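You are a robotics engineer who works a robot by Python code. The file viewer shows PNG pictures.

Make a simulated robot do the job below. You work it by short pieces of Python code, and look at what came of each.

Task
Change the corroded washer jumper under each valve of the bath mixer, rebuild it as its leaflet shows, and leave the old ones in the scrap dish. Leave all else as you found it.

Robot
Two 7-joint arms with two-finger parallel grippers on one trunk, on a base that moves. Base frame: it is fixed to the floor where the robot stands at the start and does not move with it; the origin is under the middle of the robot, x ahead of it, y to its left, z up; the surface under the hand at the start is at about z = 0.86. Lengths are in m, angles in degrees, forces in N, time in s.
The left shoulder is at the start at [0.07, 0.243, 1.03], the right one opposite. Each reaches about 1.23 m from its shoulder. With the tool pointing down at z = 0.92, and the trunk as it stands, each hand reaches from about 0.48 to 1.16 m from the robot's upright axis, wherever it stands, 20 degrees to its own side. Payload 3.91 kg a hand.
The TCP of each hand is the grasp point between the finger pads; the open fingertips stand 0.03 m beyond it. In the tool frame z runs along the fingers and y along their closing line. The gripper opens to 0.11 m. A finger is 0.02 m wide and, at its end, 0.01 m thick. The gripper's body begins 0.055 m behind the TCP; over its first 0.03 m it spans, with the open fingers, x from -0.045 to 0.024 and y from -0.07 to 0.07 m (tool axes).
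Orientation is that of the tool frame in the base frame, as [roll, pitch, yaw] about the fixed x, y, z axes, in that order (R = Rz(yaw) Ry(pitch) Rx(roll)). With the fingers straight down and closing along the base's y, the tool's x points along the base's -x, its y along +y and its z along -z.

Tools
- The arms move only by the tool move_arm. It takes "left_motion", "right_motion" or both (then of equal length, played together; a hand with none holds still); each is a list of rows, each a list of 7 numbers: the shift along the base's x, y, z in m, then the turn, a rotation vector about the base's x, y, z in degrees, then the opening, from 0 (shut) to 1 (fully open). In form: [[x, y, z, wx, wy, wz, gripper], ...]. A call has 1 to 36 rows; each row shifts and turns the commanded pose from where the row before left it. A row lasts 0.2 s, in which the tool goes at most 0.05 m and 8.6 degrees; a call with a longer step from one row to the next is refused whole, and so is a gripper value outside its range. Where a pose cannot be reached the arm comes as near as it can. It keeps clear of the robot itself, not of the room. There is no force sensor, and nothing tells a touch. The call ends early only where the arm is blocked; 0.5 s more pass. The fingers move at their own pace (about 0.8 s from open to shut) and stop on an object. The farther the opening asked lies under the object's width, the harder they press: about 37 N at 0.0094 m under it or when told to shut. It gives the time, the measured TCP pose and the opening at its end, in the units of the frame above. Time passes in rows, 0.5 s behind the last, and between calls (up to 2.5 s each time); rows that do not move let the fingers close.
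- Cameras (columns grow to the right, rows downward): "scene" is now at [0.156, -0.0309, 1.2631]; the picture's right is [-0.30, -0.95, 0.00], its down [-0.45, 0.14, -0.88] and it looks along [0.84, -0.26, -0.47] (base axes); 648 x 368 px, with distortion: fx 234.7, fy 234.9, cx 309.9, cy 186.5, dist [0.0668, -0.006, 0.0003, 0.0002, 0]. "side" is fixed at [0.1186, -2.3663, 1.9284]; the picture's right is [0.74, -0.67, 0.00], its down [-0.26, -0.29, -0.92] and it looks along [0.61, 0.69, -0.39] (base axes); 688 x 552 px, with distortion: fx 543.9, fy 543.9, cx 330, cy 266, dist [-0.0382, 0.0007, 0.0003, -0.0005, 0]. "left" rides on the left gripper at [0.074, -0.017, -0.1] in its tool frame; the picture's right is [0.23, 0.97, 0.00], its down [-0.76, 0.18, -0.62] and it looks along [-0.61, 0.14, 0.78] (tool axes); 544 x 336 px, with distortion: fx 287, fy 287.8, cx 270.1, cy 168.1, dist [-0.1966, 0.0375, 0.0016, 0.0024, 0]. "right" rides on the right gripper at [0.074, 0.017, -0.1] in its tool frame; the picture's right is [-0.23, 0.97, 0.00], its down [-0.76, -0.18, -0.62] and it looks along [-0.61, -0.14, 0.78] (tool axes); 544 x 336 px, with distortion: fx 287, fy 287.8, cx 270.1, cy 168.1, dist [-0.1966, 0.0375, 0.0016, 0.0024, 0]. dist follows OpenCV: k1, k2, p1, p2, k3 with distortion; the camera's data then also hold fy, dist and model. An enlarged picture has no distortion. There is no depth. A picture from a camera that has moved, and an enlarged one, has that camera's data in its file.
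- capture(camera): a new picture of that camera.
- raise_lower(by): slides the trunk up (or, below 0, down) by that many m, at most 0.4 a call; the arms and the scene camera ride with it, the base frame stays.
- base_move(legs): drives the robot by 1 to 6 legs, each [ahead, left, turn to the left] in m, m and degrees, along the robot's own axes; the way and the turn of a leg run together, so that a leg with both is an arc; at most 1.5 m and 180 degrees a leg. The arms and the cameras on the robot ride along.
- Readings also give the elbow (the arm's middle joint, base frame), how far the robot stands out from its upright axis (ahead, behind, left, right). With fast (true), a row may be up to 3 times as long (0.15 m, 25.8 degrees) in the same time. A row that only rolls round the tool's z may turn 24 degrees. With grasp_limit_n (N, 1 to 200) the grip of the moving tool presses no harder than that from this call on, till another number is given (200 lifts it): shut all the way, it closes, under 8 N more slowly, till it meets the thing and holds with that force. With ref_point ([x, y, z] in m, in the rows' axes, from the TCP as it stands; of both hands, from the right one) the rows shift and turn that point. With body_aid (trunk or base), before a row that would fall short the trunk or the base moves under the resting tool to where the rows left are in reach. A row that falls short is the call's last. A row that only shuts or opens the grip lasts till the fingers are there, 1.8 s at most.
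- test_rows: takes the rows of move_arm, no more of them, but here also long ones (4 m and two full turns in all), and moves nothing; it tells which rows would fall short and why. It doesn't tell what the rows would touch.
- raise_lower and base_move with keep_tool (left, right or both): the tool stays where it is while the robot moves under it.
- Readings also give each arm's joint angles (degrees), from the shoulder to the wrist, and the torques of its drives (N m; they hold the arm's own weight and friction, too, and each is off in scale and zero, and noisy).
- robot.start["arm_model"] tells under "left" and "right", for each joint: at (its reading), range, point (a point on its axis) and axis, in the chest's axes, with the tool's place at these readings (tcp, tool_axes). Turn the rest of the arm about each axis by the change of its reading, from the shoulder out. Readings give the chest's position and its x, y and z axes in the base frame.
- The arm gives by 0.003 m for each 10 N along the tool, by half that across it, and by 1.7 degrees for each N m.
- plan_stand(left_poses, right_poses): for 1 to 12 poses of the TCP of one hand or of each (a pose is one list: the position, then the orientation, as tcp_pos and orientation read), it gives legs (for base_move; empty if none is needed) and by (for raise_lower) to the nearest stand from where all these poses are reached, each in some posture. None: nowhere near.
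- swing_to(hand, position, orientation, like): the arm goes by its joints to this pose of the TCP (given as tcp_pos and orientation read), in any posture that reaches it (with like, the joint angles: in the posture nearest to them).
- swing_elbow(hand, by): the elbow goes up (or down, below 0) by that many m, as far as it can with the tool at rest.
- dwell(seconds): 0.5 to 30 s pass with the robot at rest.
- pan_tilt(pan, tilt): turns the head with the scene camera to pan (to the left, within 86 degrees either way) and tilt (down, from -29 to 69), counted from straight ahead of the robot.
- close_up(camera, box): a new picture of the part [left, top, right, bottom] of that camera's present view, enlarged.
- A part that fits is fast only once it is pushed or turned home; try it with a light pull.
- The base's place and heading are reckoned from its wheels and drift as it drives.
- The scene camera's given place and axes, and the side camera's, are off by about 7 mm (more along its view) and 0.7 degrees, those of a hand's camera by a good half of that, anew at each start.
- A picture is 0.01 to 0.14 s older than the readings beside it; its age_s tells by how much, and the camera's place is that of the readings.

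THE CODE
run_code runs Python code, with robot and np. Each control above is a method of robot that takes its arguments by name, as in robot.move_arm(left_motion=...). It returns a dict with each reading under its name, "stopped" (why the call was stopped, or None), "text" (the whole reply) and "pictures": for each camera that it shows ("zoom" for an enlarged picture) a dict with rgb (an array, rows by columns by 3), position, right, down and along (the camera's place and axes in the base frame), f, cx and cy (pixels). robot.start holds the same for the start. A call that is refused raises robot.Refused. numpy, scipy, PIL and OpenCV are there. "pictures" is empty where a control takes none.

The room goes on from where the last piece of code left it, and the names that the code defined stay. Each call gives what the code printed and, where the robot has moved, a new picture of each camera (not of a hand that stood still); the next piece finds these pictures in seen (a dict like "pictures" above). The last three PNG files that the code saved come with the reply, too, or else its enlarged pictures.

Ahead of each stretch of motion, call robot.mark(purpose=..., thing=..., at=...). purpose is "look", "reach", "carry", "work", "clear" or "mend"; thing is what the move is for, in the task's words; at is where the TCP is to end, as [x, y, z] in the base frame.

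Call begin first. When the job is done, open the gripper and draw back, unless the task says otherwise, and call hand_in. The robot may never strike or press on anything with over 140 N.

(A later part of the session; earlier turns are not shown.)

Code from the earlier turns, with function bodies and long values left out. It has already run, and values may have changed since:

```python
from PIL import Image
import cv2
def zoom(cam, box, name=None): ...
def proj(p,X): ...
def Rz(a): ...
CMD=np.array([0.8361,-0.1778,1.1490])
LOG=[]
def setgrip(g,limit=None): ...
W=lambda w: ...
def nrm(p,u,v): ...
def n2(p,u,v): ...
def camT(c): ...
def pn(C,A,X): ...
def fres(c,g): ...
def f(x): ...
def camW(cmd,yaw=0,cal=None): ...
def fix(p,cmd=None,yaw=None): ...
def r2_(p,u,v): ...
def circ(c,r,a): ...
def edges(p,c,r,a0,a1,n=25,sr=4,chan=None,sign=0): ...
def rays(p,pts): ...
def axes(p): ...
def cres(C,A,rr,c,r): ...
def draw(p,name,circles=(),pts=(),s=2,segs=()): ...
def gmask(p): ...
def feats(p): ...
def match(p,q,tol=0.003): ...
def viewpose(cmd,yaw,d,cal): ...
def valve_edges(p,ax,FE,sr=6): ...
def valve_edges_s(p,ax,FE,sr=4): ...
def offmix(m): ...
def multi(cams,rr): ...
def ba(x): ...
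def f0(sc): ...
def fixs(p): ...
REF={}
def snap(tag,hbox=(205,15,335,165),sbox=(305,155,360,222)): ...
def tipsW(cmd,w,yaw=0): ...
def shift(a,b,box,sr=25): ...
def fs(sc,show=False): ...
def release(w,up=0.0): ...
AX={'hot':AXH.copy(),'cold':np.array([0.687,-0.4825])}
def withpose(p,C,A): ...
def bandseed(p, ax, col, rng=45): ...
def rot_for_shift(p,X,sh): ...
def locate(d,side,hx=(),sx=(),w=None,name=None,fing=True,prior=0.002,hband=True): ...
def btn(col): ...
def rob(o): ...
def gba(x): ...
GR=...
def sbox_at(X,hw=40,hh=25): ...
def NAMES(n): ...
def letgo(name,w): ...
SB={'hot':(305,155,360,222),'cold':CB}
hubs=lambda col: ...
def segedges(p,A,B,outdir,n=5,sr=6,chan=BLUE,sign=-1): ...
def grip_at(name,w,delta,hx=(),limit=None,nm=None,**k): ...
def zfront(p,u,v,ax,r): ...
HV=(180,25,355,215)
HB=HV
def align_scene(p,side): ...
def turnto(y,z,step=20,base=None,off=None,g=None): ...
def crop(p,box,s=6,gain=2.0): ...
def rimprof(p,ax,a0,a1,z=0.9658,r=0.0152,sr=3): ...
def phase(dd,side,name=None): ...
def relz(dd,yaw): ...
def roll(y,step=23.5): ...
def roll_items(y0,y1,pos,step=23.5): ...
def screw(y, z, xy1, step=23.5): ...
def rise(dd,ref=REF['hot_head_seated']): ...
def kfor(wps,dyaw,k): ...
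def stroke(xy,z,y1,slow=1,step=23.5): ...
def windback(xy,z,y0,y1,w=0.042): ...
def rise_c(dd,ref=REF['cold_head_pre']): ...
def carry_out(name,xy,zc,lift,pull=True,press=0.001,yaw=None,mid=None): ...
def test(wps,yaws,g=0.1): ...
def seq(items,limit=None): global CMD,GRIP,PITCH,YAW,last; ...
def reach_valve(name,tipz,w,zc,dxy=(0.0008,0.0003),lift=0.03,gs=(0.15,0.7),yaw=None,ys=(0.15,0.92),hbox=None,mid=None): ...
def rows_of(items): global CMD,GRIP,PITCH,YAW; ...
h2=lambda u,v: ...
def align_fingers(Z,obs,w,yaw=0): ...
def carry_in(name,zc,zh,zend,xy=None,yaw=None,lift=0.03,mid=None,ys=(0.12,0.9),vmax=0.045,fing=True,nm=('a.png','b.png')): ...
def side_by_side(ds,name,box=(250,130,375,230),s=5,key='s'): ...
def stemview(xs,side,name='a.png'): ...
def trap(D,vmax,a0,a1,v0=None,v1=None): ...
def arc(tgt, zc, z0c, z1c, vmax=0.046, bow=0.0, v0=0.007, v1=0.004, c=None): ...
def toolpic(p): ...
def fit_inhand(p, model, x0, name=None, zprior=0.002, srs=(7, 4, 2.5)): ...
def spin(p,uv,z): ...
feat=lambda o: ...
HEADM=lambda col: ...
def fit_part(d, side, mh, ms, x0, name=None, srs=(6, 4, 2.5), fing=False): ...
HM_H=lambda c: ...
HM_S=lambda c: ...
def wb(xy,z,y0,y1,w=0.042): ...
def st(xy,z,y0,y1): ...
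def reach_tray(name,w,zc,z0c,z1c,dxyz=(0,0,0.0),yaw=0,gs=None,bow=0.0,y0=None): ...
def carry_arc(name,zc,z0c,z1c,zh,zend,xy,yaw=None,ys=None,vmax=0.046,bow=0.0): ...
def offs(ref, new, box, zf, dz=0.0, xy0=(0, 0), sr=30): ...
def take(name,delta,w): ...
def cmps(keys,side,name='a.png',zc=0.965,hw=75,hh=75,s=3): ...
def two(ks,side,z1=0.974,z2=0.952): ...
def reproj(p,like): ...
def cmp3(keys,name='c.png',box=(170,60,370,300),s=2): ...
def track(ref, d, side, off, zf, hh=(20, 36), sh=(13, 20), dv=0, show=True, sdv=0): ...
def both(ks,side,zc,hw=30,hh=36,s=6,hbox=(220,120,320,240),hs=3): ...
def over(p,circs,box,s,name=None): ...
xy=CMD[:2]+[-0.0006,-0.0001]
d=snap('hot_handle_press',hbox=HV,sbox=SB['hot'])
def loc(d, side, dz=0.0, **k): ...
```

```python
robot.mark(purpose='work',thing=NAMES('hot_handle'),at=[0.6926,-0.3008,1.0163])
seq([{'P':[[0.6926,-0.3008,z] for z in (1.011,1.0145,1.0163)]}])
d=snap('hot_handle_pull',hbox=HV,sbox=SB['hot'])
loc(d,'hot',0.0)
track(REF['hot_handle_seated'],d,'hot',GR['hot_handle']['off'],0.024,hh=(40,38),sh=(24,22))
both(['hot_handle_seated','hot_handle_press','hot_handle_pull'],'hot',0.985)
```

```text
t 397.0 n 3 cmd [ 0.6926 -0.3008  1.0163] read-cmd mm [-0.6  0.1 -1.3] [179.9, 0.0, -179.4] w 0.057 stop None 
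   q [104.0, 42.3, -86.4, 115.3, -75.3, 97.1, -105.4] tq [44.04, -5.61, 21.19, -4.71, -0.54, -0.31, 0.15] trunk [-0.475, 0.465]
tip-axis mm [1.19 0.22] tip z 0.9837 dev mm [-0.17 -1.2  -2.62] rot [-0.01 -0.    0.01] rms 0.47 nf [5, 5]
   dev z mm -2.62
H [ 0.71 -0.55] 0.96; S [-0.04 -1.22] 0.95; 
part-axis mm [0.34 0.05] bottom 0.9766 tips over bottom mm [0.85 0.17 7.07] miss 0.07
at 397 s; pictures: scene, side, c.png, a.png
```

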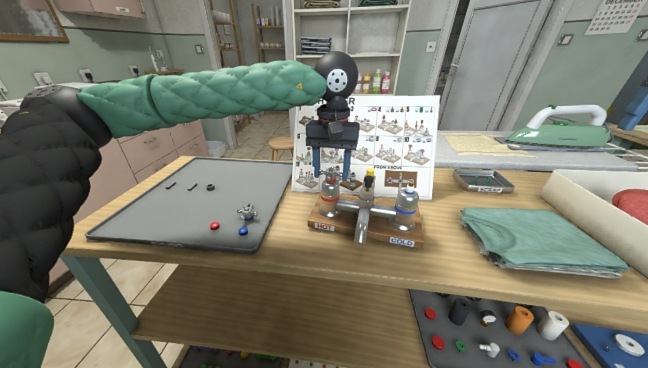

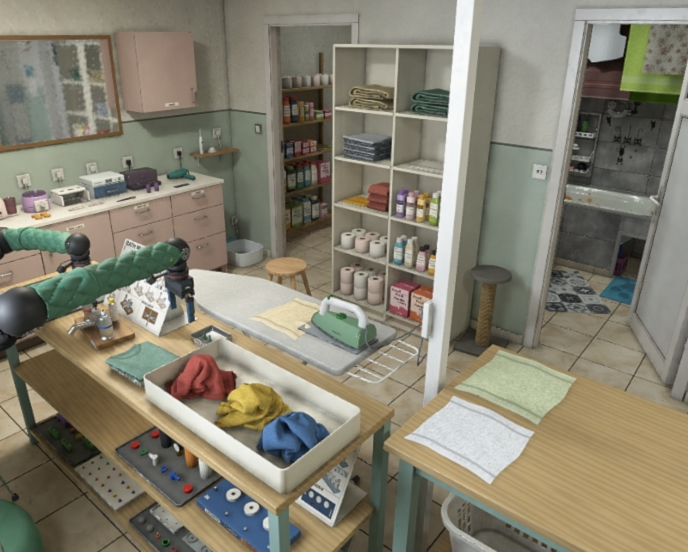

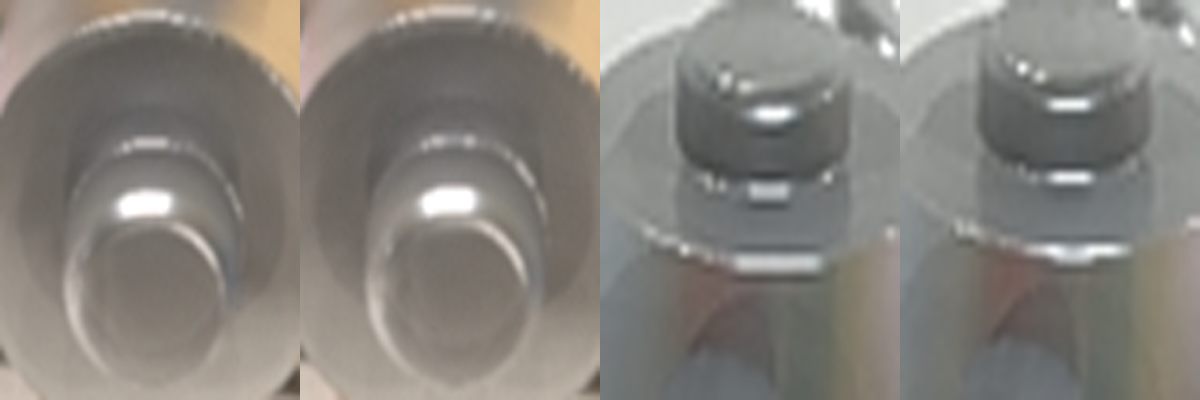

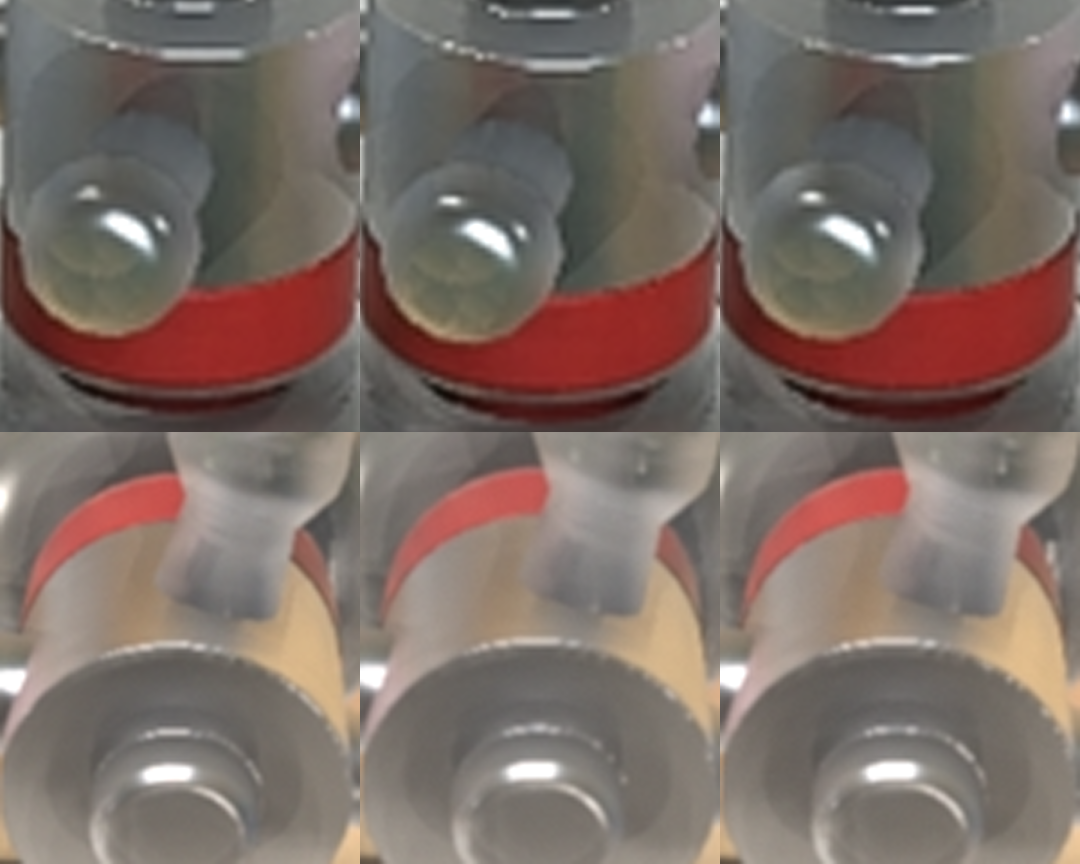

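```python
for i,l in enumerate(LOG): 
    if 30<=i<46: print(i,l[0].round(4),round(l[1]), ((l[2]-l[0])*1e3).round(1), l[4], l[6][:4])
import os,glob
fs=sorted(glob.glob('*.png'),key=os.path.getmtime); print(fs)
p=zoom('scene',[350,95,440,150],'a.png'); p=zoom('scene',[350,140,440,200],'b.png')
```

```text
30 [ 0.705  -0.105   0.8959] 0 [-1.6  1.6  0.5] 0.0276 [35.12 -4.95 19.61 -1.9 ]
31 [ 0.6912 -0.3012  0.9778] 0 [-1.   1.1  0.4] 0.0598 [41.67 -3.19 17.81 -3.89]
32 [ 0.6912 -0.3021  0.9778] 0 [-0.1  2.1  1.3] 0.0443 [39.69 -5.88 18.03 -1.8 ]
33 [ 0.6912 -0.3021  0.9868] 0 [-1.   2.5  1.6] 0.0443 [41.59 -6.22 19.71 -3.95]
34 [0.675  0.075  0.8964] 0 [0.5 4.1 2.3] 0.0443 [23.9  -9.91 17.19 -1.08]
35 [0.675  0.075  0.8964] 0 [ 1.1  3.  -0.5] 0.06 [26.46 -7.22 20.38 -1.23]
36 [ 0.6887 -0.4823  0.9778] 0 [0.5 0.7 0.9] 0.06 [45.55 -1.46 19.76 -4.06]
37 [ 0.6875 -0.4813  0.9778] 0 [0.1 1.6 0.5] 0.0441 [47.6  -1.51 19.73 -2.65]
38 [ 0.757  -0.058   0.8966] 0 [-0.5  1.3  1.9] 0.0441 [34.61 -7.54 17.66 -1.5 ]
39 [ 0.757  -0.058   0.8966] 0 [ 0.8  0.1 -0.2] 0.0603 [38.21 -4.67 20.48 -1.12]
40 [ 0.6909 -0.3019  0.983 ] 0 [-2.6  2.6  2. ] 0.0456 [42.47 -3.53 19.69 -3.4 ]
41 [ 0.6918 -0.302   0.983 ] 0 [-1.   1.   0.8] 0.0303 [39.01 -4.92 16.8  -3.45]
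42 [ 0.6918 -0.302   0.987 ] 0 [-0.9  1.  -3.2] 0.0303 [47.5  -4.7  22.36 -6.05]
43 [ 0.6917 -0.3018  0.984 ] 20 [-0.6  2.3  0.4] 0.0299 [42.56 -6.97 20.07 -4.65]
44 [ 0.6917 -0.3018  0.984 ] 31 [-0.6  2.5  0.5] 0.0299 [43.79 -9.3  20.27 -4.81]
45 [ 0.6908 -0.3019  0.9855] 100 [-1.   3.8 -0.2] 0.0299 [ 44.94 -11.01  21.68  -5.41]
['z3.png', 'z1.png', 'z2.png', 'sc.png', 'lf.png', 'dish0.png', 'dishh.png', 'dish.png', 'b.png', 'c.png', 'a.png']
at 397 s; pictures: a.png, b.png
```

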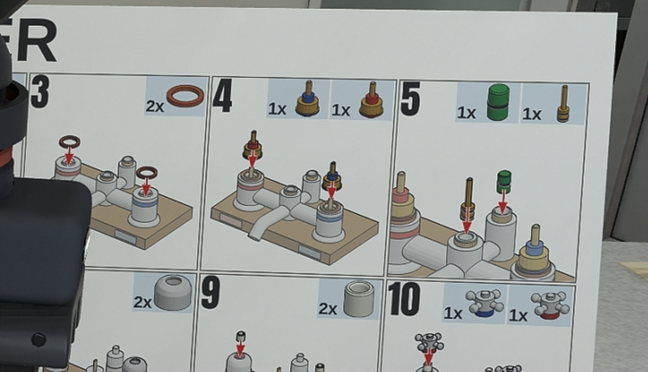

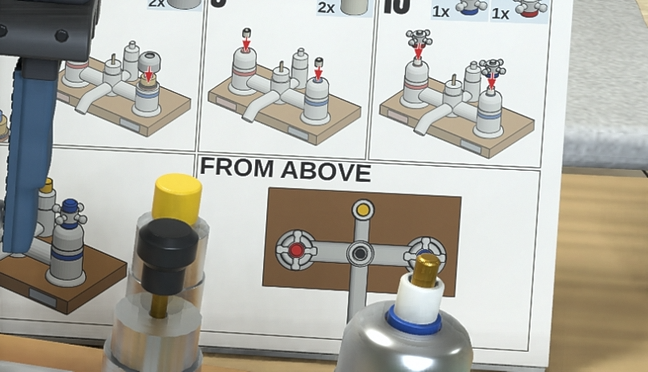

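```python
for k,d_ in REF.items():
    if ('shroud' in k or 'sleeve' in k or 'handle' in k) and 'tip' in d_:
        print('%-22s'%k,'cmd z-0.03 %.4f'%(d_['cmd'][2]-0.03),'tip z %.4f'%d_['tip'][2],'dev',(d_['dev']*1e3).round(2), 'part',None if 'part' not in d_ else (((d_['part'][:2]-AX[k.split('_')[0]])*1e3).round(2),round(d_['part'][2],4)))
both(['cold_shroud_seated','cold_shroud_press','cold_shroud_pull','cold_shroud_pull2','cold_shroud_press2','cold_shroud_done'],'cold',0.95,hw=28,hh=30,s=4)
```

```text
hot_handle_pre         cmd z-0.03 0.9855 tip z 0.9847 dev [ 0.28 -1.63 -0.84] part None
hot_handle_seated      cmd z-0.03 0.9855 tip z 0.9853 dev [-0.08 -1.44 -0.24] part None
hot_handle_off         cmd z-0.03 1.0135 tip z 1.0151 dev [0.1  0.2  1.56] part None
cold_handle_pre        cmd z-0.03 0.9858 tip z 0.9864 dev [1.65 0.11 0.59] part None
cold_handle_seated     cmd z-0.03 0.9852 tip z 0.9860 dev [1.65 0.25 0.8 ] part None
hot_sleeve_pre         cmd z-0.03 0.9795 tip z 0.9810 dev [ 0.11 -1.33  1.51] part None
hot_sleeve_seated      cmd z-0.03 0.9775 tip z 0.9795 dev [ 0.46 -0.6   1.98] part None
hot_sleeve_off         cmd z-0.03 1.0065 tip z 1.0080 dev [-0.65  0.45  1.45] part None
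cold_sleeve_pre        cmd z-0.03 0.9785 tip z 0.9790 dev [ 2.16 -0.03  0.55] part None
cold_sleeve_seated     cmd z-0.03 0.9785 tip z 0.9796 dev [1.86 0.11 1.14] part None
hot_shroud_pre         cmd z-0.03 0.9478 tip z 0.9484 dev [ 0.2  -0.11  0.55] part None
hot_shroud_seated      cmd z-0.03 0.9478 tip z 0.9489 dev [0.08 0.08 1.11] part None
hot_shroud_off         cmd z-0.03 0.9568 tip z 0.9574 dev [ 0.48 -0.09  0.62] part None
cold_shroud_pre        cmd z-0.03 0.9478 tip z 0.9491 dev [ 2.89 -1.11  1.32] part None
cold_shroud_seated     cmd z-0.03 0.9478 tip z 0.9488 dev [ 3.3  -0.81  1.04] part None
hot_shroud_hover       cmd z-0.03 0.9740 tip z 0.9744 dev [-0.25 -0.41  0.42] part None
hot_shroud_in          cmd z-0.03 0.9490 tip z 0.9494 dev [0.15 0.44 0.36] part None
hot_shroud_press       cmd z-0.03 0.9445 tip z 0.9481 dev [0.01 0.34 3.64] part None
hot_shroud_pull        cmd z-0.03 0.9497 tip z 0.9506 dev [-0.13  0.47  0.91] part None
hot_shroud_press2      cmd z-0.03 0.9405 tip z 0.9454 dev [1.15 0.32 4.88] part None
hot_shroud_pull2       cmd z-0.03 0.9486 tip z 0.9481 dev [ 0.34 -0.08 -0.46] part None
hot_shroud_done        cmd z-0.03 0.9486 tip z 0.9491 dev [ 0.12 -0.53  0.47] part None
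cold_shroud_hover      cmd z-0.03 0.9740 tip z 0.9740 dev [ 1.9  -1.6   0.04] part None
cold_shroud_h2         cmd z-0.03 0.9585 tip z 0.9593 dev [ 2.23 -1.28  0.85] part None
cold_shroud_press      cmd z-0.03 0.9408 tip z 0.9479 dev [ 2.59 -0.41  7.1 ] part None
cold_shroud_pull       cmd z-0.03 0.9490 tip z 0.9491 dev [2.54 0.14 0.07] part None
cold_shroud_pull2      cmd z-0.03 0.9503 tip z 0.9513 dev [ 2.25 -0.21  0.97] part None
cold_shroud_h3         cmd z-0.03 0.9495 tip z 0.9504 dev [ 2.01 -0.62  0.93] part None
cold_shroud_press2     cmd z-0.03 0.9402 tip z 0.9480 dev [ 2.41 -0.01  7.82] part None
cold_shroud_pull3      cmd z-0.03 0.9483 tip z 0.9490 dev [1.7  0.01 0.71] part None
cold_shroud_done       cmd z-0.03 0.9483 tip z 0.9496 dev [ 1.34 -0.04  1.34] part None
hot_sleeve_hover       cmd z-0.03 1.0080 tip z 1.0083 dev [-0.21 -1.16  0.27] part (array([ 0.48, -1.05]), np.float64(1.0035))
hot_sleeve_h2          cmd z-0.03 0.9990 tip z 1.0002 dev [-0.86 -0.43  1.2 ] part None
hot_sleeve_in          cmd z-0.03 0.9790 tip z 0.9811 dev [-1.08 -0.09  2.11] part None
hot_sleeve_press       cmd z-0.03 0.9735 tip z 0.9800 dev [-0.82 -0.12  6.46] part None
hot_sleeve_done        cmd z-0.03 0.9785 tip z 0.9778 dev [-1.07 -0.29 -0.65] part None
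cold_sleeve_hover      cmd z-0.03 1.0080 tip z 1.0073 dev [ 1.72 -0.76 -0.75] part (array([-0.43, -1.42]), np.float64(1.0027))
cold_sleeve_h2         cmd z-0.03 0.9990 tip z 0.9995 dev [ 1.38 -0.67  0.49] part None
cold_sleeve_press      cmd z-0.03 0.9755 tip z 0.9766 dev [ 2.51 -0.35  1.14] part None
cold_sleeve_done       cmd z-0.03 0.9790 tip z 0.9789 dev [ 1.82  0.06 -0.06] part None
hot_handle_hover       cmd z-0.03 1.0015 tip z 1.0015 dev [-0.93 -1.14  0.02] part (array([-0.8 , -0.54]), np.float64(0.9942))
hot_handle_h2          cmd z-0.03 0.9915 tip z 0.9924 dev [-0.74 -1.79  0.9 ] part (array([-0.  , -1.19]), np.float64(0.9857))
hot_handle_in          cmd z-0.03 0.9838 tip z 0.9848 dev [-0.34 -1.54  1.02] part (array([ 0.75, -0.13]), np.float64(0.9776))
hot_handle_press       cmd z-0.03 0.9770 tip z 0.9835 dev [-0.06 -0.96  6.47] part (array([0.49, 0.32]), np.float64(0.9763))
hot_handle_pull        cmd z-0.03 0.9863 tip z 0.9837 dev [-0.17 -1.2  -2.62] part (array([0.34, 0.05]), np.float64(0.9766))
at 397 s; pictures: a.png
```

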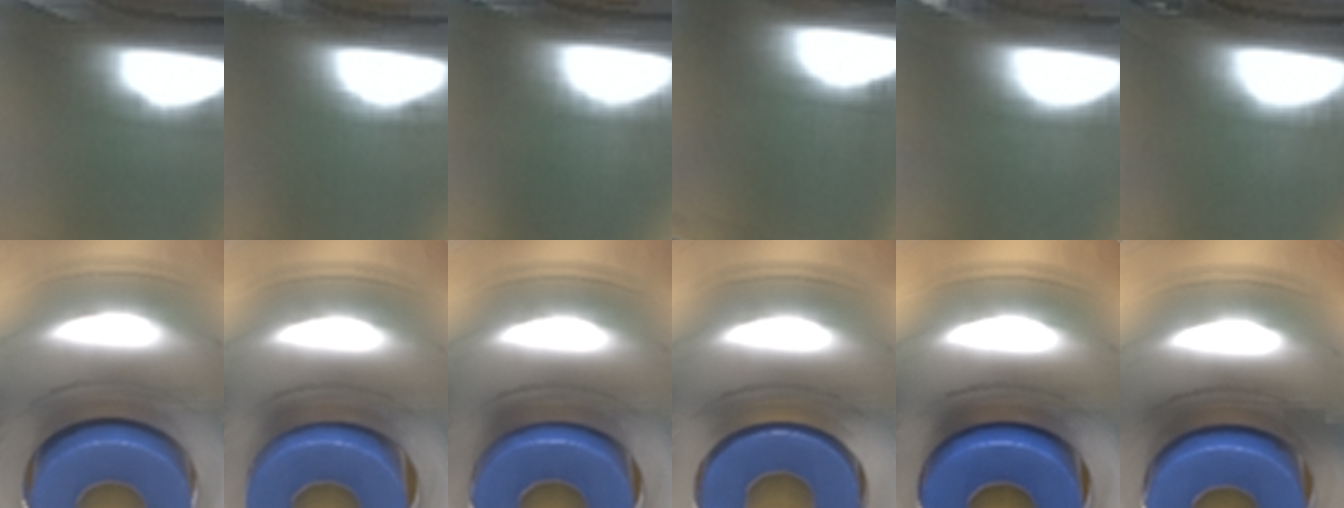

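```python
def tile_h(k,X,hw=48,hh=40,s=4):
    d_=REF[k]; H=d_['H']; uv=proj(H,X); z=(np.array(X)-H['position'])@H['along']; sc=s*(z/H['f'])/0.00017
    M=np.float32([[sc,0,s*hw-sc*uv[0]],[0,sc,s*hh-sc*uv[1]]])
    im=cv2.warpAffine(H['rgb'],M,(2*hw*s,2*hh*s),flags=cv2.INTER_CUBIC).copy()
    cv2.putText(im,k,(4,16),cv2.FONT_HERSHEY_SIMPLEX,0.55,(255,255,0),1); return im
for side,nm in (('cold','a.png'),('hot','b.png')):
    ks=[side+'_shroud_'+t for t in ('pre','seated','press','press2','done')]+[side+'_sleeve_pre',side+'_sleeve_done']
    T=[tile_h(k,[*AX[side],0.9745],hw=80,hh=75,s=2) for k in ks]; T.append(np.zeros_like(T[0]))
    Image.fromarray(np.vstack([np.hstack(T[:4]),np.hstack(T[4:])])).save(nm)
```

```text
at 397 s; pictures: a.png, b.png
```

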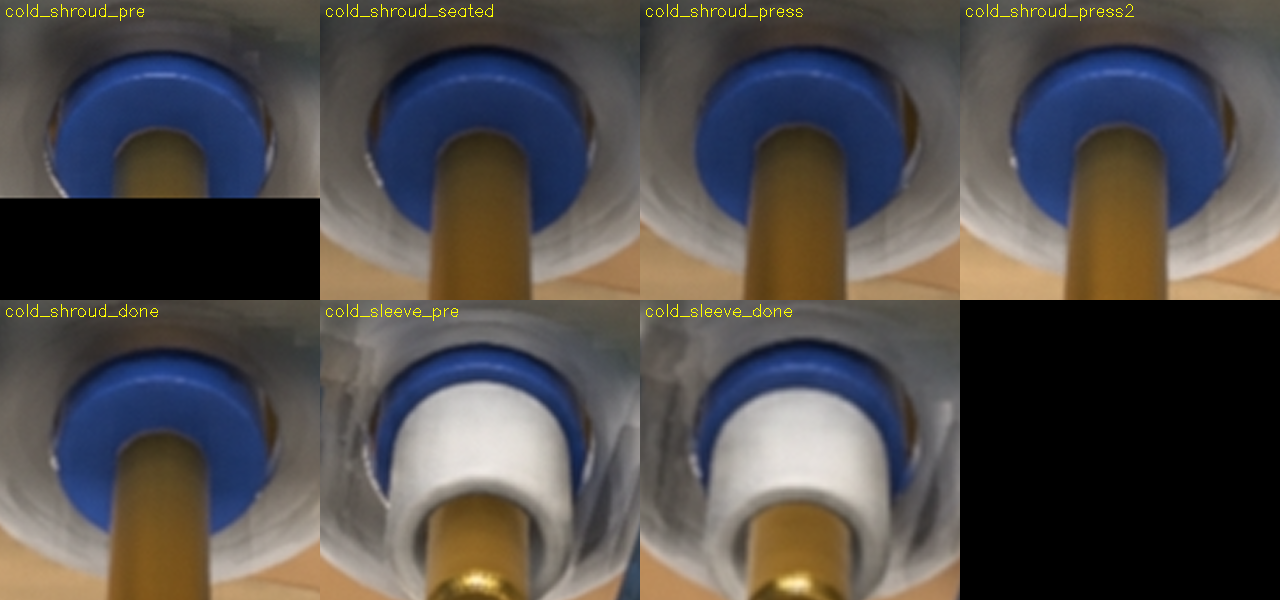

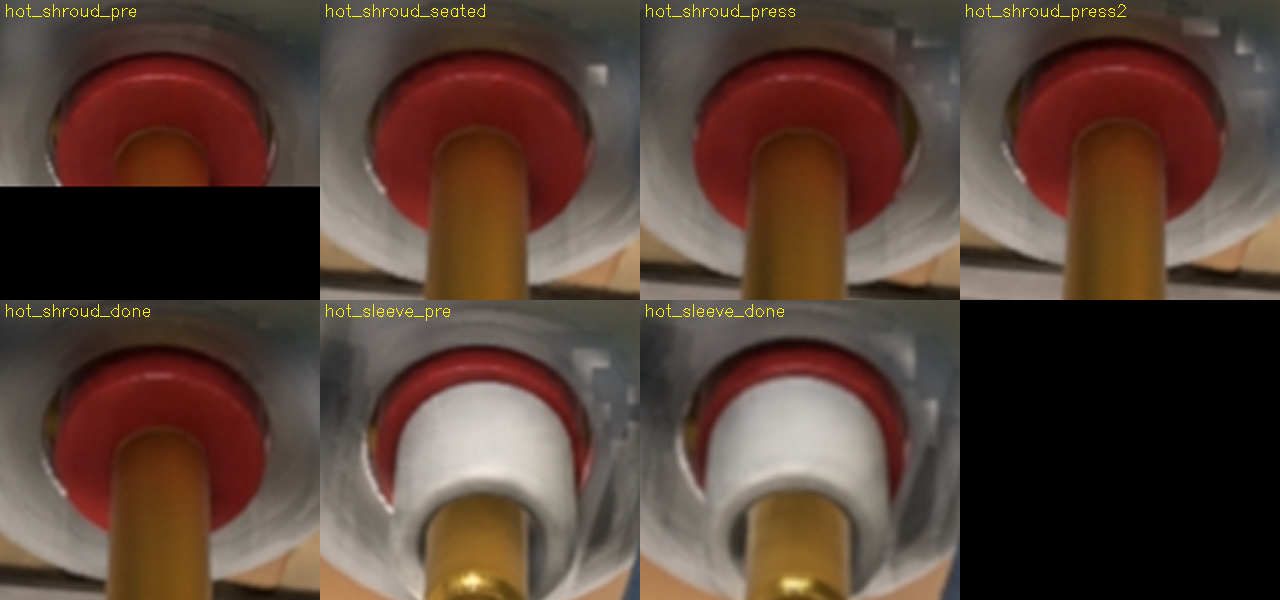

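```python
def ringfit(k,like):
    p=reproj(REF[k]['h'],REF[like]['h']); im=p['rgb'].astype(float)
    return p,im
for side,nm in (('cold','a.png'),('hot','b.png')):
    like=side+'_shroud_press'
    ks=[side+'_shroud_'+t for t in (('pre','seated','press','pull','pull2','h3','press2','pull3','done') if side=='cold' else ('pre','seated','in','press','pull','press2','pull2','done'))]
    uv=proj(REF[like]['H'],[*AX[side],0.9745]); print(uv)
    T=[]
    for k in ks:
        p=reproj(REF[k]['h'],REF[like]['h']); s=3; hw,hh=72,50
        M=np.float32([[s,0,s*(hw-uv[0])],[0,s,s*(hh+8-uv[1])]])
        im=cv2.warpAffine(p['rgb'],M,(2*hw*s,2*hh*s),flags=cv2.INTER_CUBIC); im=np.clip(255*(im/255.)**0.7,0,255).astype(np.uint8).copy()
        cv2.putText(im,k,(4,16),cv2.FONT_HERSHEY_SIMPLEX,0.55,(255,255,0),1); T.append(im)
    while len(T)<9: T.append(np.zeros_like(T[0]))
    Image.fromarray(np.vstack([np.hstack(T[i:i+3]) for i in (0,3,6)])).save(nm)
```

```text
[265.3862 236.774 ]
[265.7129 236.8335]
at 397 s; pictures: a.png, b.png
```

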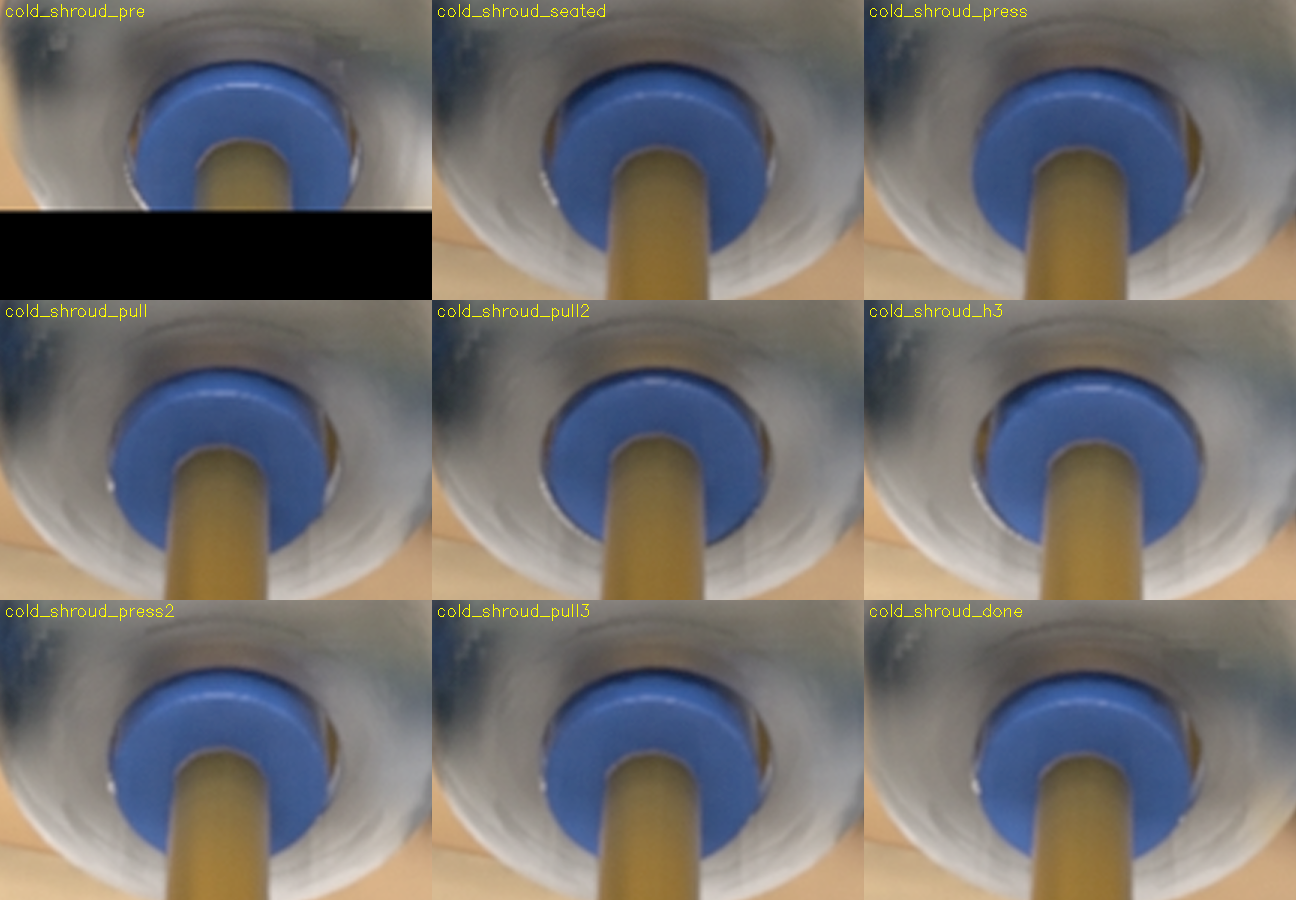

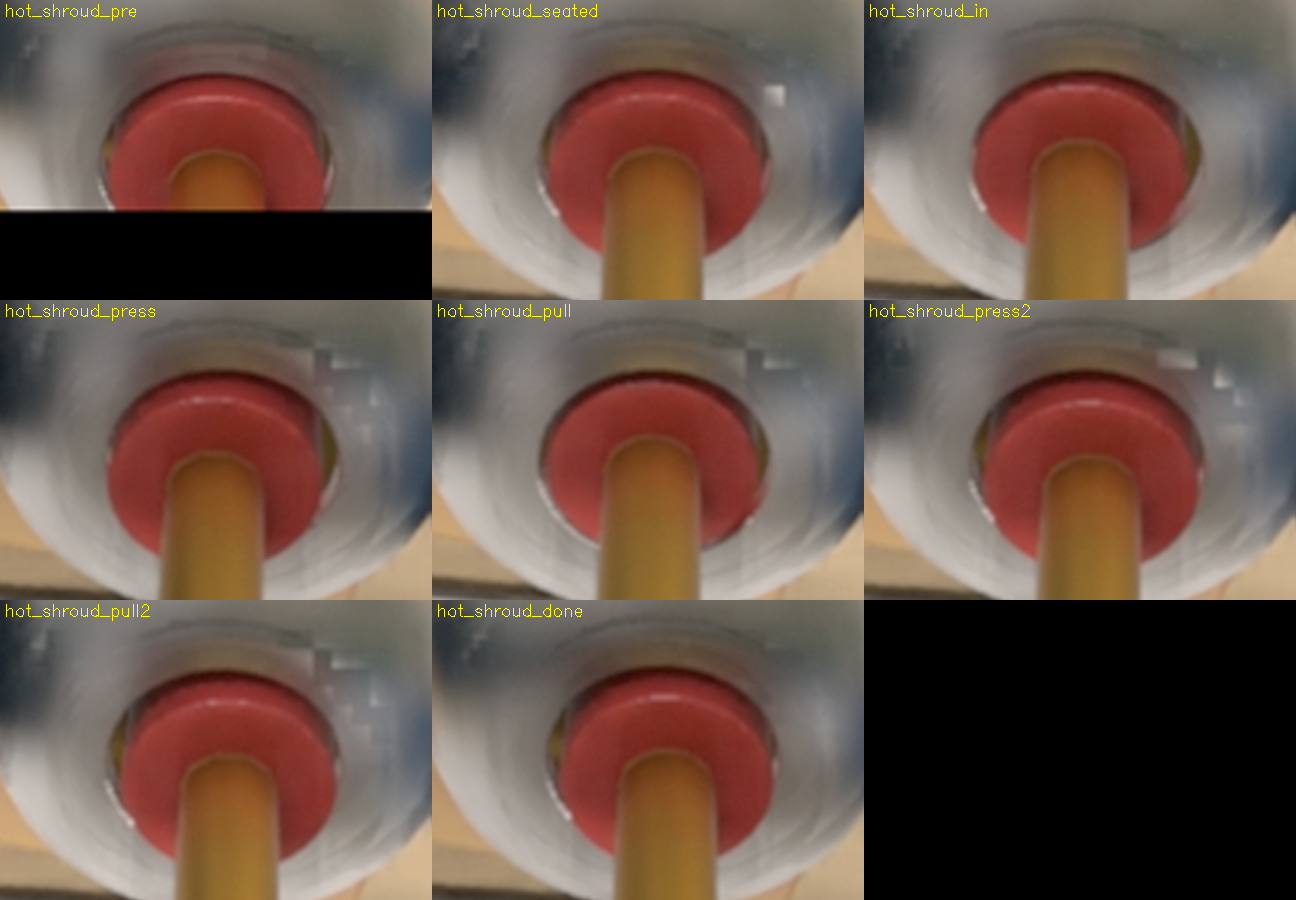

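```python
robot.mark(purpose='clear',thing=NAMES('hot_handle'),at=[0.6926,-0.3008,1.0143])
seq([{'P':[[0.6926,-0.3008,1.0143]]},{'g':W(0.074)}])
d=snap('hot_handle_done',hbox=HV,sbox=SB['hot'])
both(['hot_handle_pre','hot_handle_done'],'hot',0.985,hw=45,hh=45,s=5,hbox=(170,60,370,260))
```

```text
t 397.9 n 2 cmd [ 0.6926 -0.3008  1.0143] read-cmd mm [-0.8 -1.   0.7] [179.9, 0.0, -179.4] w 0.0742 stop None 
   q [104.0, 42.3, -86.3, 115.2, -75.3, 97.2, -105.4] tq [41.55, -5.21, 19.48, -2.82, -0.31, -0.05, 0.04] trunk [-0.475, 0.465]
at 398 s; pictures: scene, left, side, a.png
```

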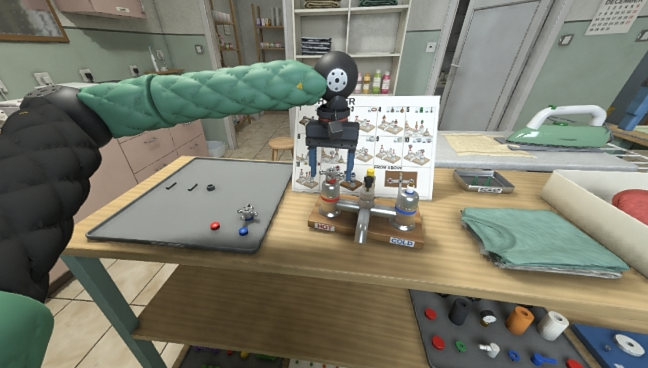

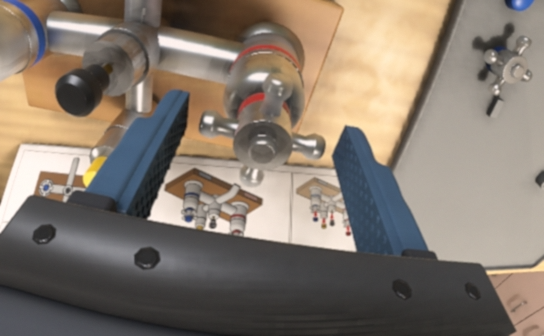

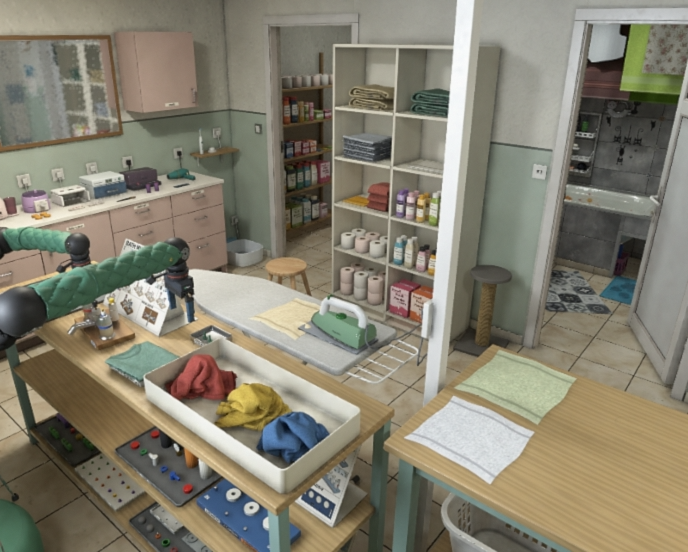

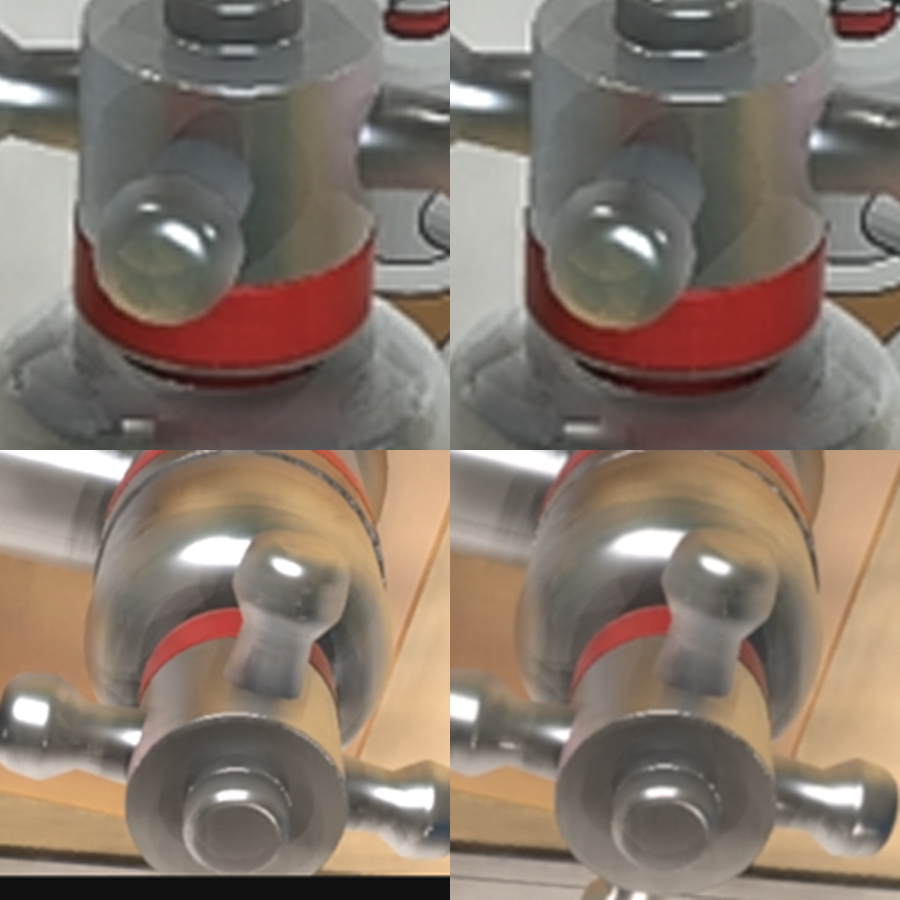

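```python
d=reach_tray('cold_handle',0.074,1.058,1.045,0.945,dxyz=np.array([-0.001,0.003,0.001]))
o=offs(reproj(REF['cold_handle_down']['h'],d['h']),d['h'],(222,120,320,232),0.012)
cmp3(['cold_handle_seated','cold_handle_down','cold_handle_re'])
```

```text
t 402.0 n 17 cmd [ 0.631  -0.092   0.9023] read-cmd mm [-0.4  1.7 -0.3] [-180.0, 0.0, -179.4] w 0.0742 stop None 
   q [96.1, 68.1, -88.6, 127.1, -84.2, 94.1, -120.4] tq [32.7, -6.06, 17.12, 0.01, -0.51, 0.16, 0.2] trunk [-0.475, 0.465]
shift [-6.1  3.8] 0.95 offset mm [ 1.59 -1.35 -0.  ]
at 402 s; pictures: scene, left, side, a.png, b.png, c.png
```

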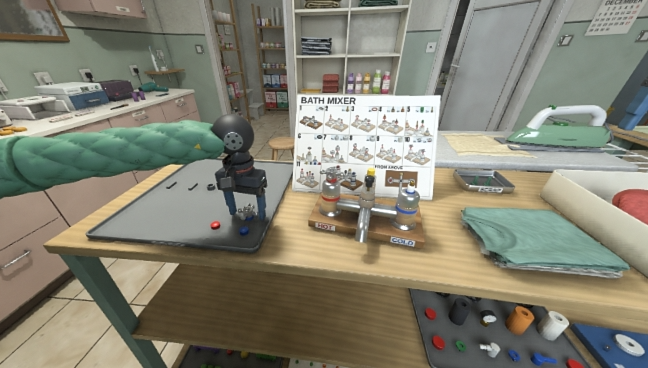

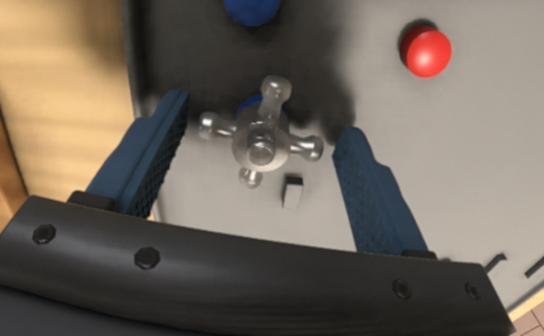

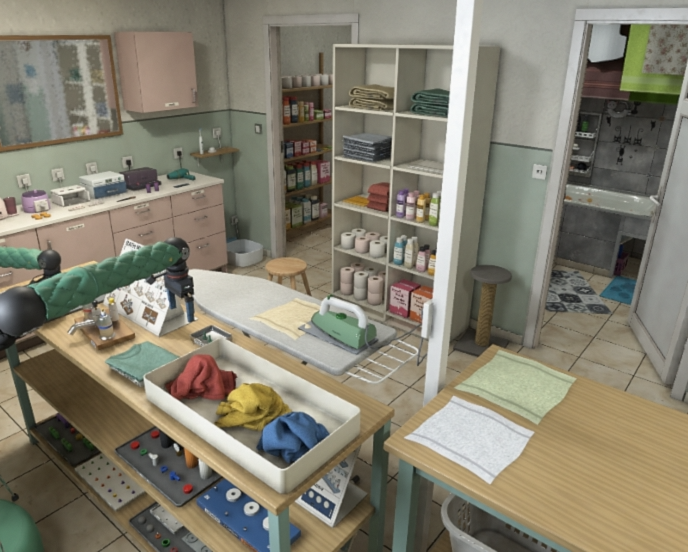

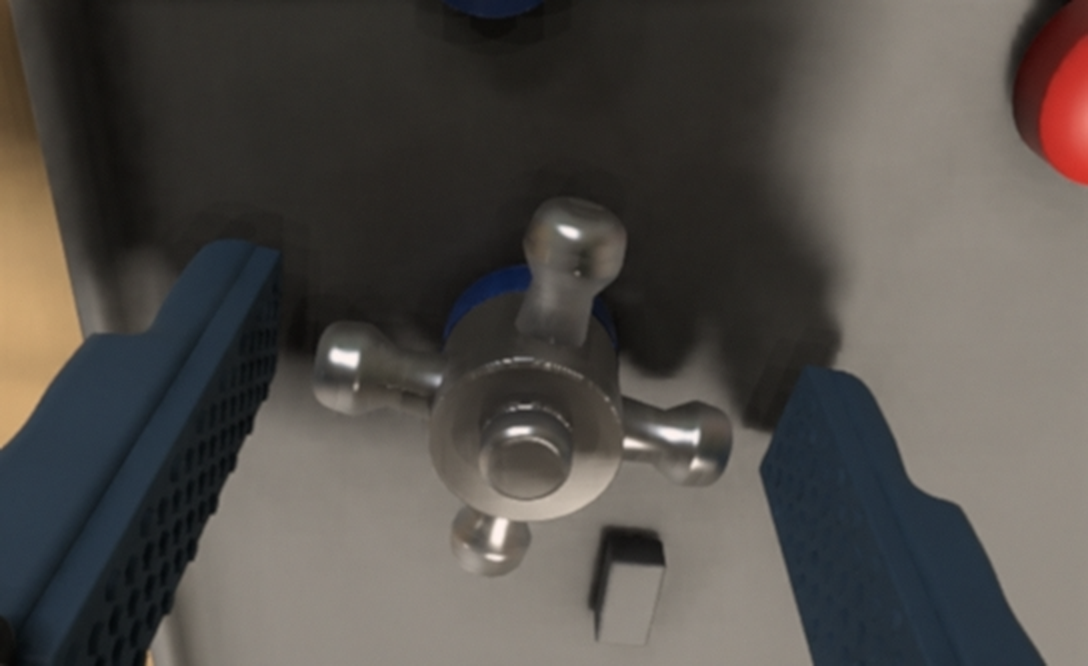

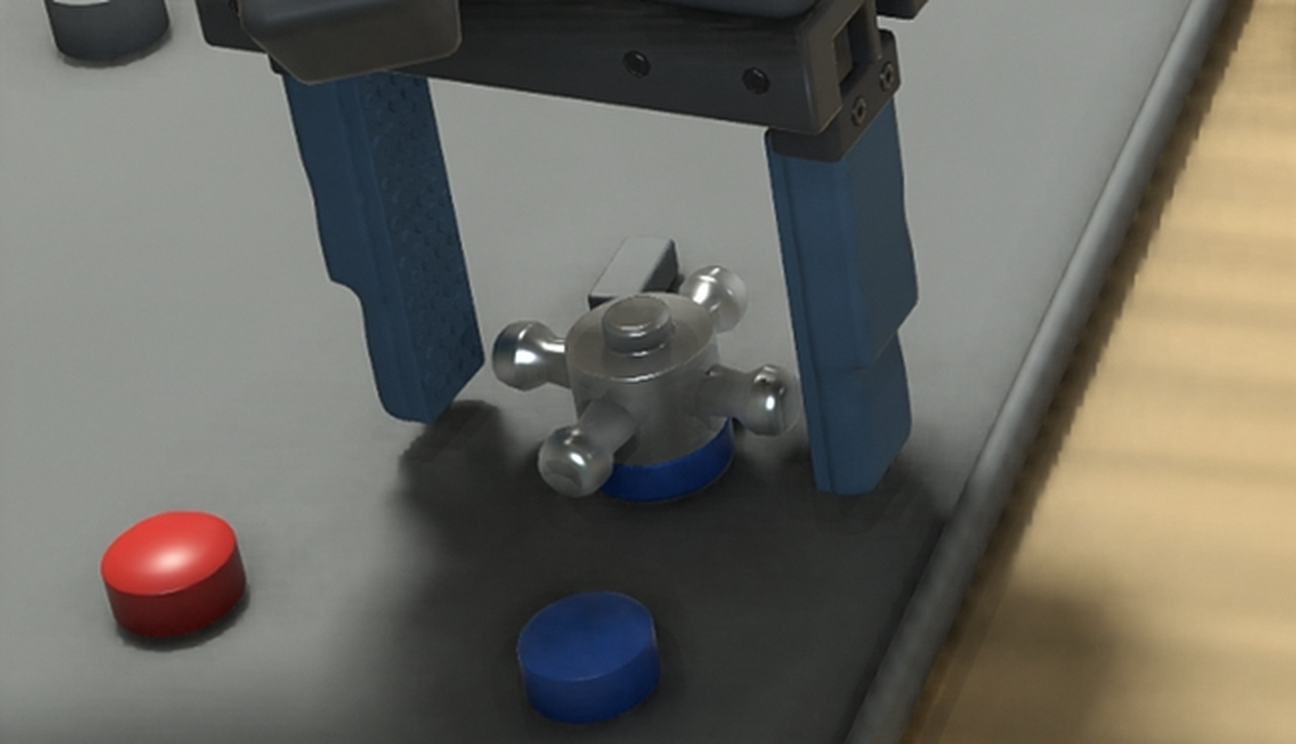

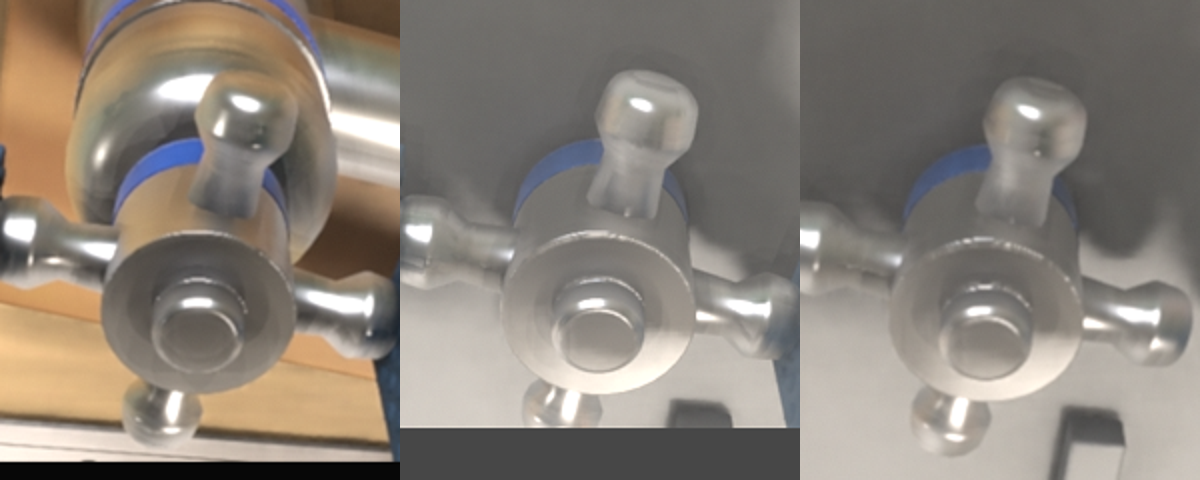

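```python
d=take('cold_handle',np.array([0.0014,-0.0013,0.0]),0.066)
o=offs(reproj(REF['cold_handle_seated']['h'],d['h']),d['h'],(222,160,320,260),0.014)
o=offs(reproj(REF['cold_handle_down']['h'],d['h']),d['h'],(222,120,320,232),0.012)
```

```text
t 403.6 n 3 cmd [ 0.6324 -0.0933  0.9023] read-cmd mm [-0.5 -0.3  1.3] [179.9, 0.0, -179.4] w 0.0576 stop None 
   q [98.0, 67.7, -90.5, 126.8, -83.8, 93.6, -120.3] tq [30.57, -5.52, 15.48, -1.84, -0.38, -0.07, 0.18] trunk [-0.475, 0.465]
shift [-0.6 -1.9] 0.60 offset mm [-0.57 -0.31 -0.  ]
shift [ 1.4 -2.3] 0.93 offset mm [-0.8  0.2 -0. ]
at 404 s; pictures: scene, left, side, c.png
```

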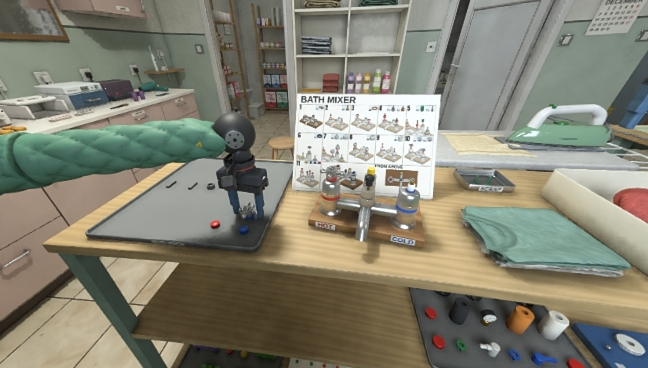

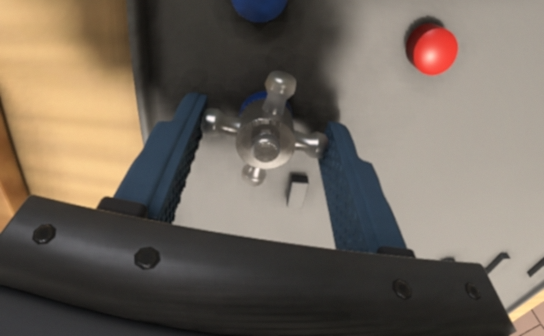

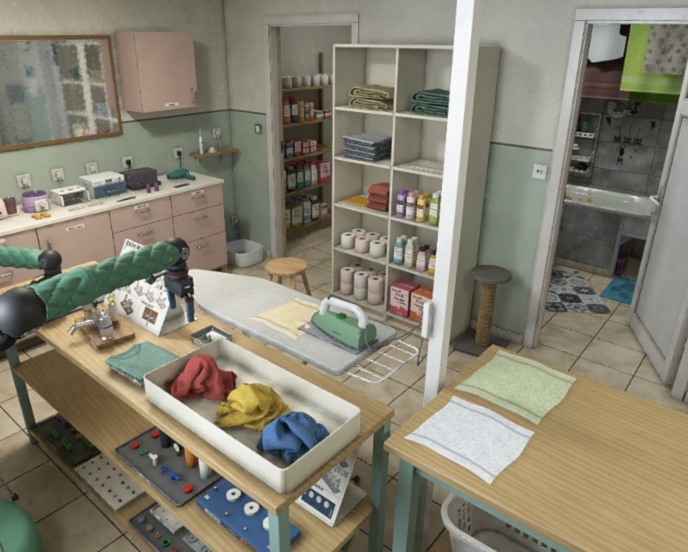

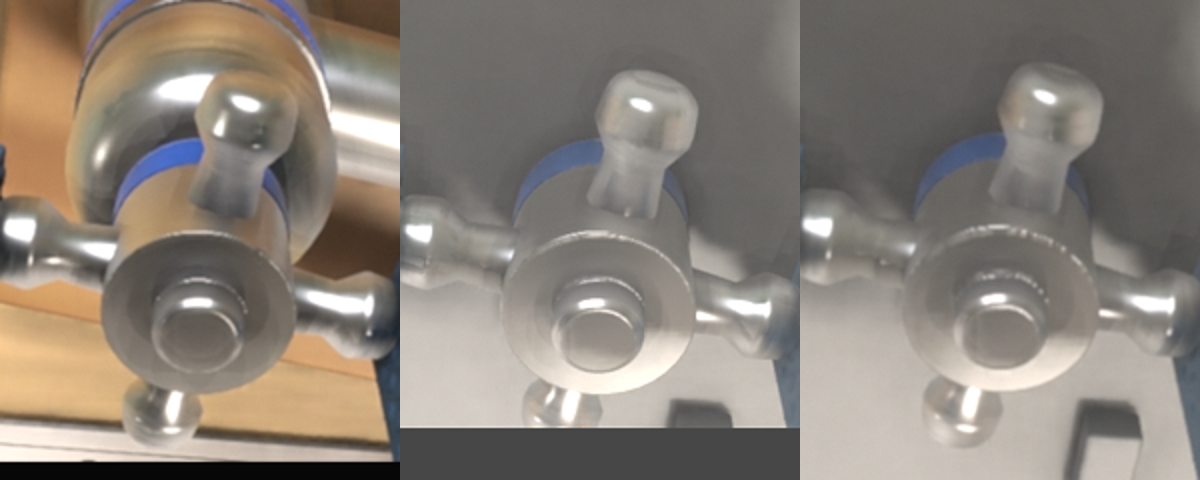

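```python
xy=(0.6890,-0.4815)
P,sp=arc([*xy,1.0335],1.072,0.95,1.056,v0=0.006)
print(P.round(3).tolist())
ok=all(p[2]>1.056 for p in P if -0.465<p[1]<-0.20); print(ok)
if ok:
    d=carry_arc('cold_handle',1.072,0.95,1.056,1.0335,1.014,xy)
    locate(d,'cold',name=('a.png','b.png'))
    track(REF['cold_handle_seated'],d,'cold',GR['cold_handle']['off'],0.024,hh=(40,38),sh=(24,22))
```

```text
[[0.632, -0.093, 0.908], [0.632, -0.093, 0.924], [0.632, -0.093, 0.949], [0.632, -0.093, 0.981], [0.634, -0.103, 1.014], [0.637, -0.121, 1.043], [0.641, -0.15, 1.062], [0.646, -0.187, 1.072], [0.652, -0.231, 1.072], [0.659, -0.274, 1.072], [0.665, -0.317, 1.072], [0.671, -0.36, 1.072], [0.677, -0.397, 1.072], [0.681, -0.427, 1.072], [0.684, -0.45, 1.072], [0.687, -0.467, 1.072], [0.688, -0.478, 1.072], [0.689, -0.481, 1.064], [0.689, -0.482, 1.048], [0.689, -0.482, 1.037], [0.689, -0.482, 1.034]]
True
[[0.677, -0.397, 1.072], [0.681, -0.427, 1.072], [0.684, -0.45, 1.072], [0.687, -0.467, 1.072], [0.688, -0.478, 1.072], [0.689, -0.481, 1.064], [0.689, -0.482, 1.048], [0.689, -0.482, 1.037], [0.689, -0.482, 1.034]]
t 408.7 n 21 cmd [ 0.689  -0.4815  1.0335] read-cmd mm [-0.4  1.   0.7] [179.8, -0.1, -179.2] w 0.0576 stop None 
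   q [106.5, 23.5, -86.7, 106.4, -73.1, 95.0, -95.6] tq [45.87, -1.17, 20.31, -4.25, -0.21, -0.13, 0.09] trunk [-0.475, 0.465]
tip-axis mm [1.48 0.15] tip z 1.0041 dev mm [ 2.7  -0.65  0.57] rot [-0.   -0.07  0.01] rms 0.50 nf [5, 5]
H [ 1.29 -2.03] 0.97; S [ 1.71 -1.93] 0.70; 
part-axis mm [-0.73 -0.14] bottom 0.9970 tips over bottom mm [2.21 0.29 7.03] miss 0.04
at 409 s; pictures: scene, left, side, a.png, b.png, c.png
```

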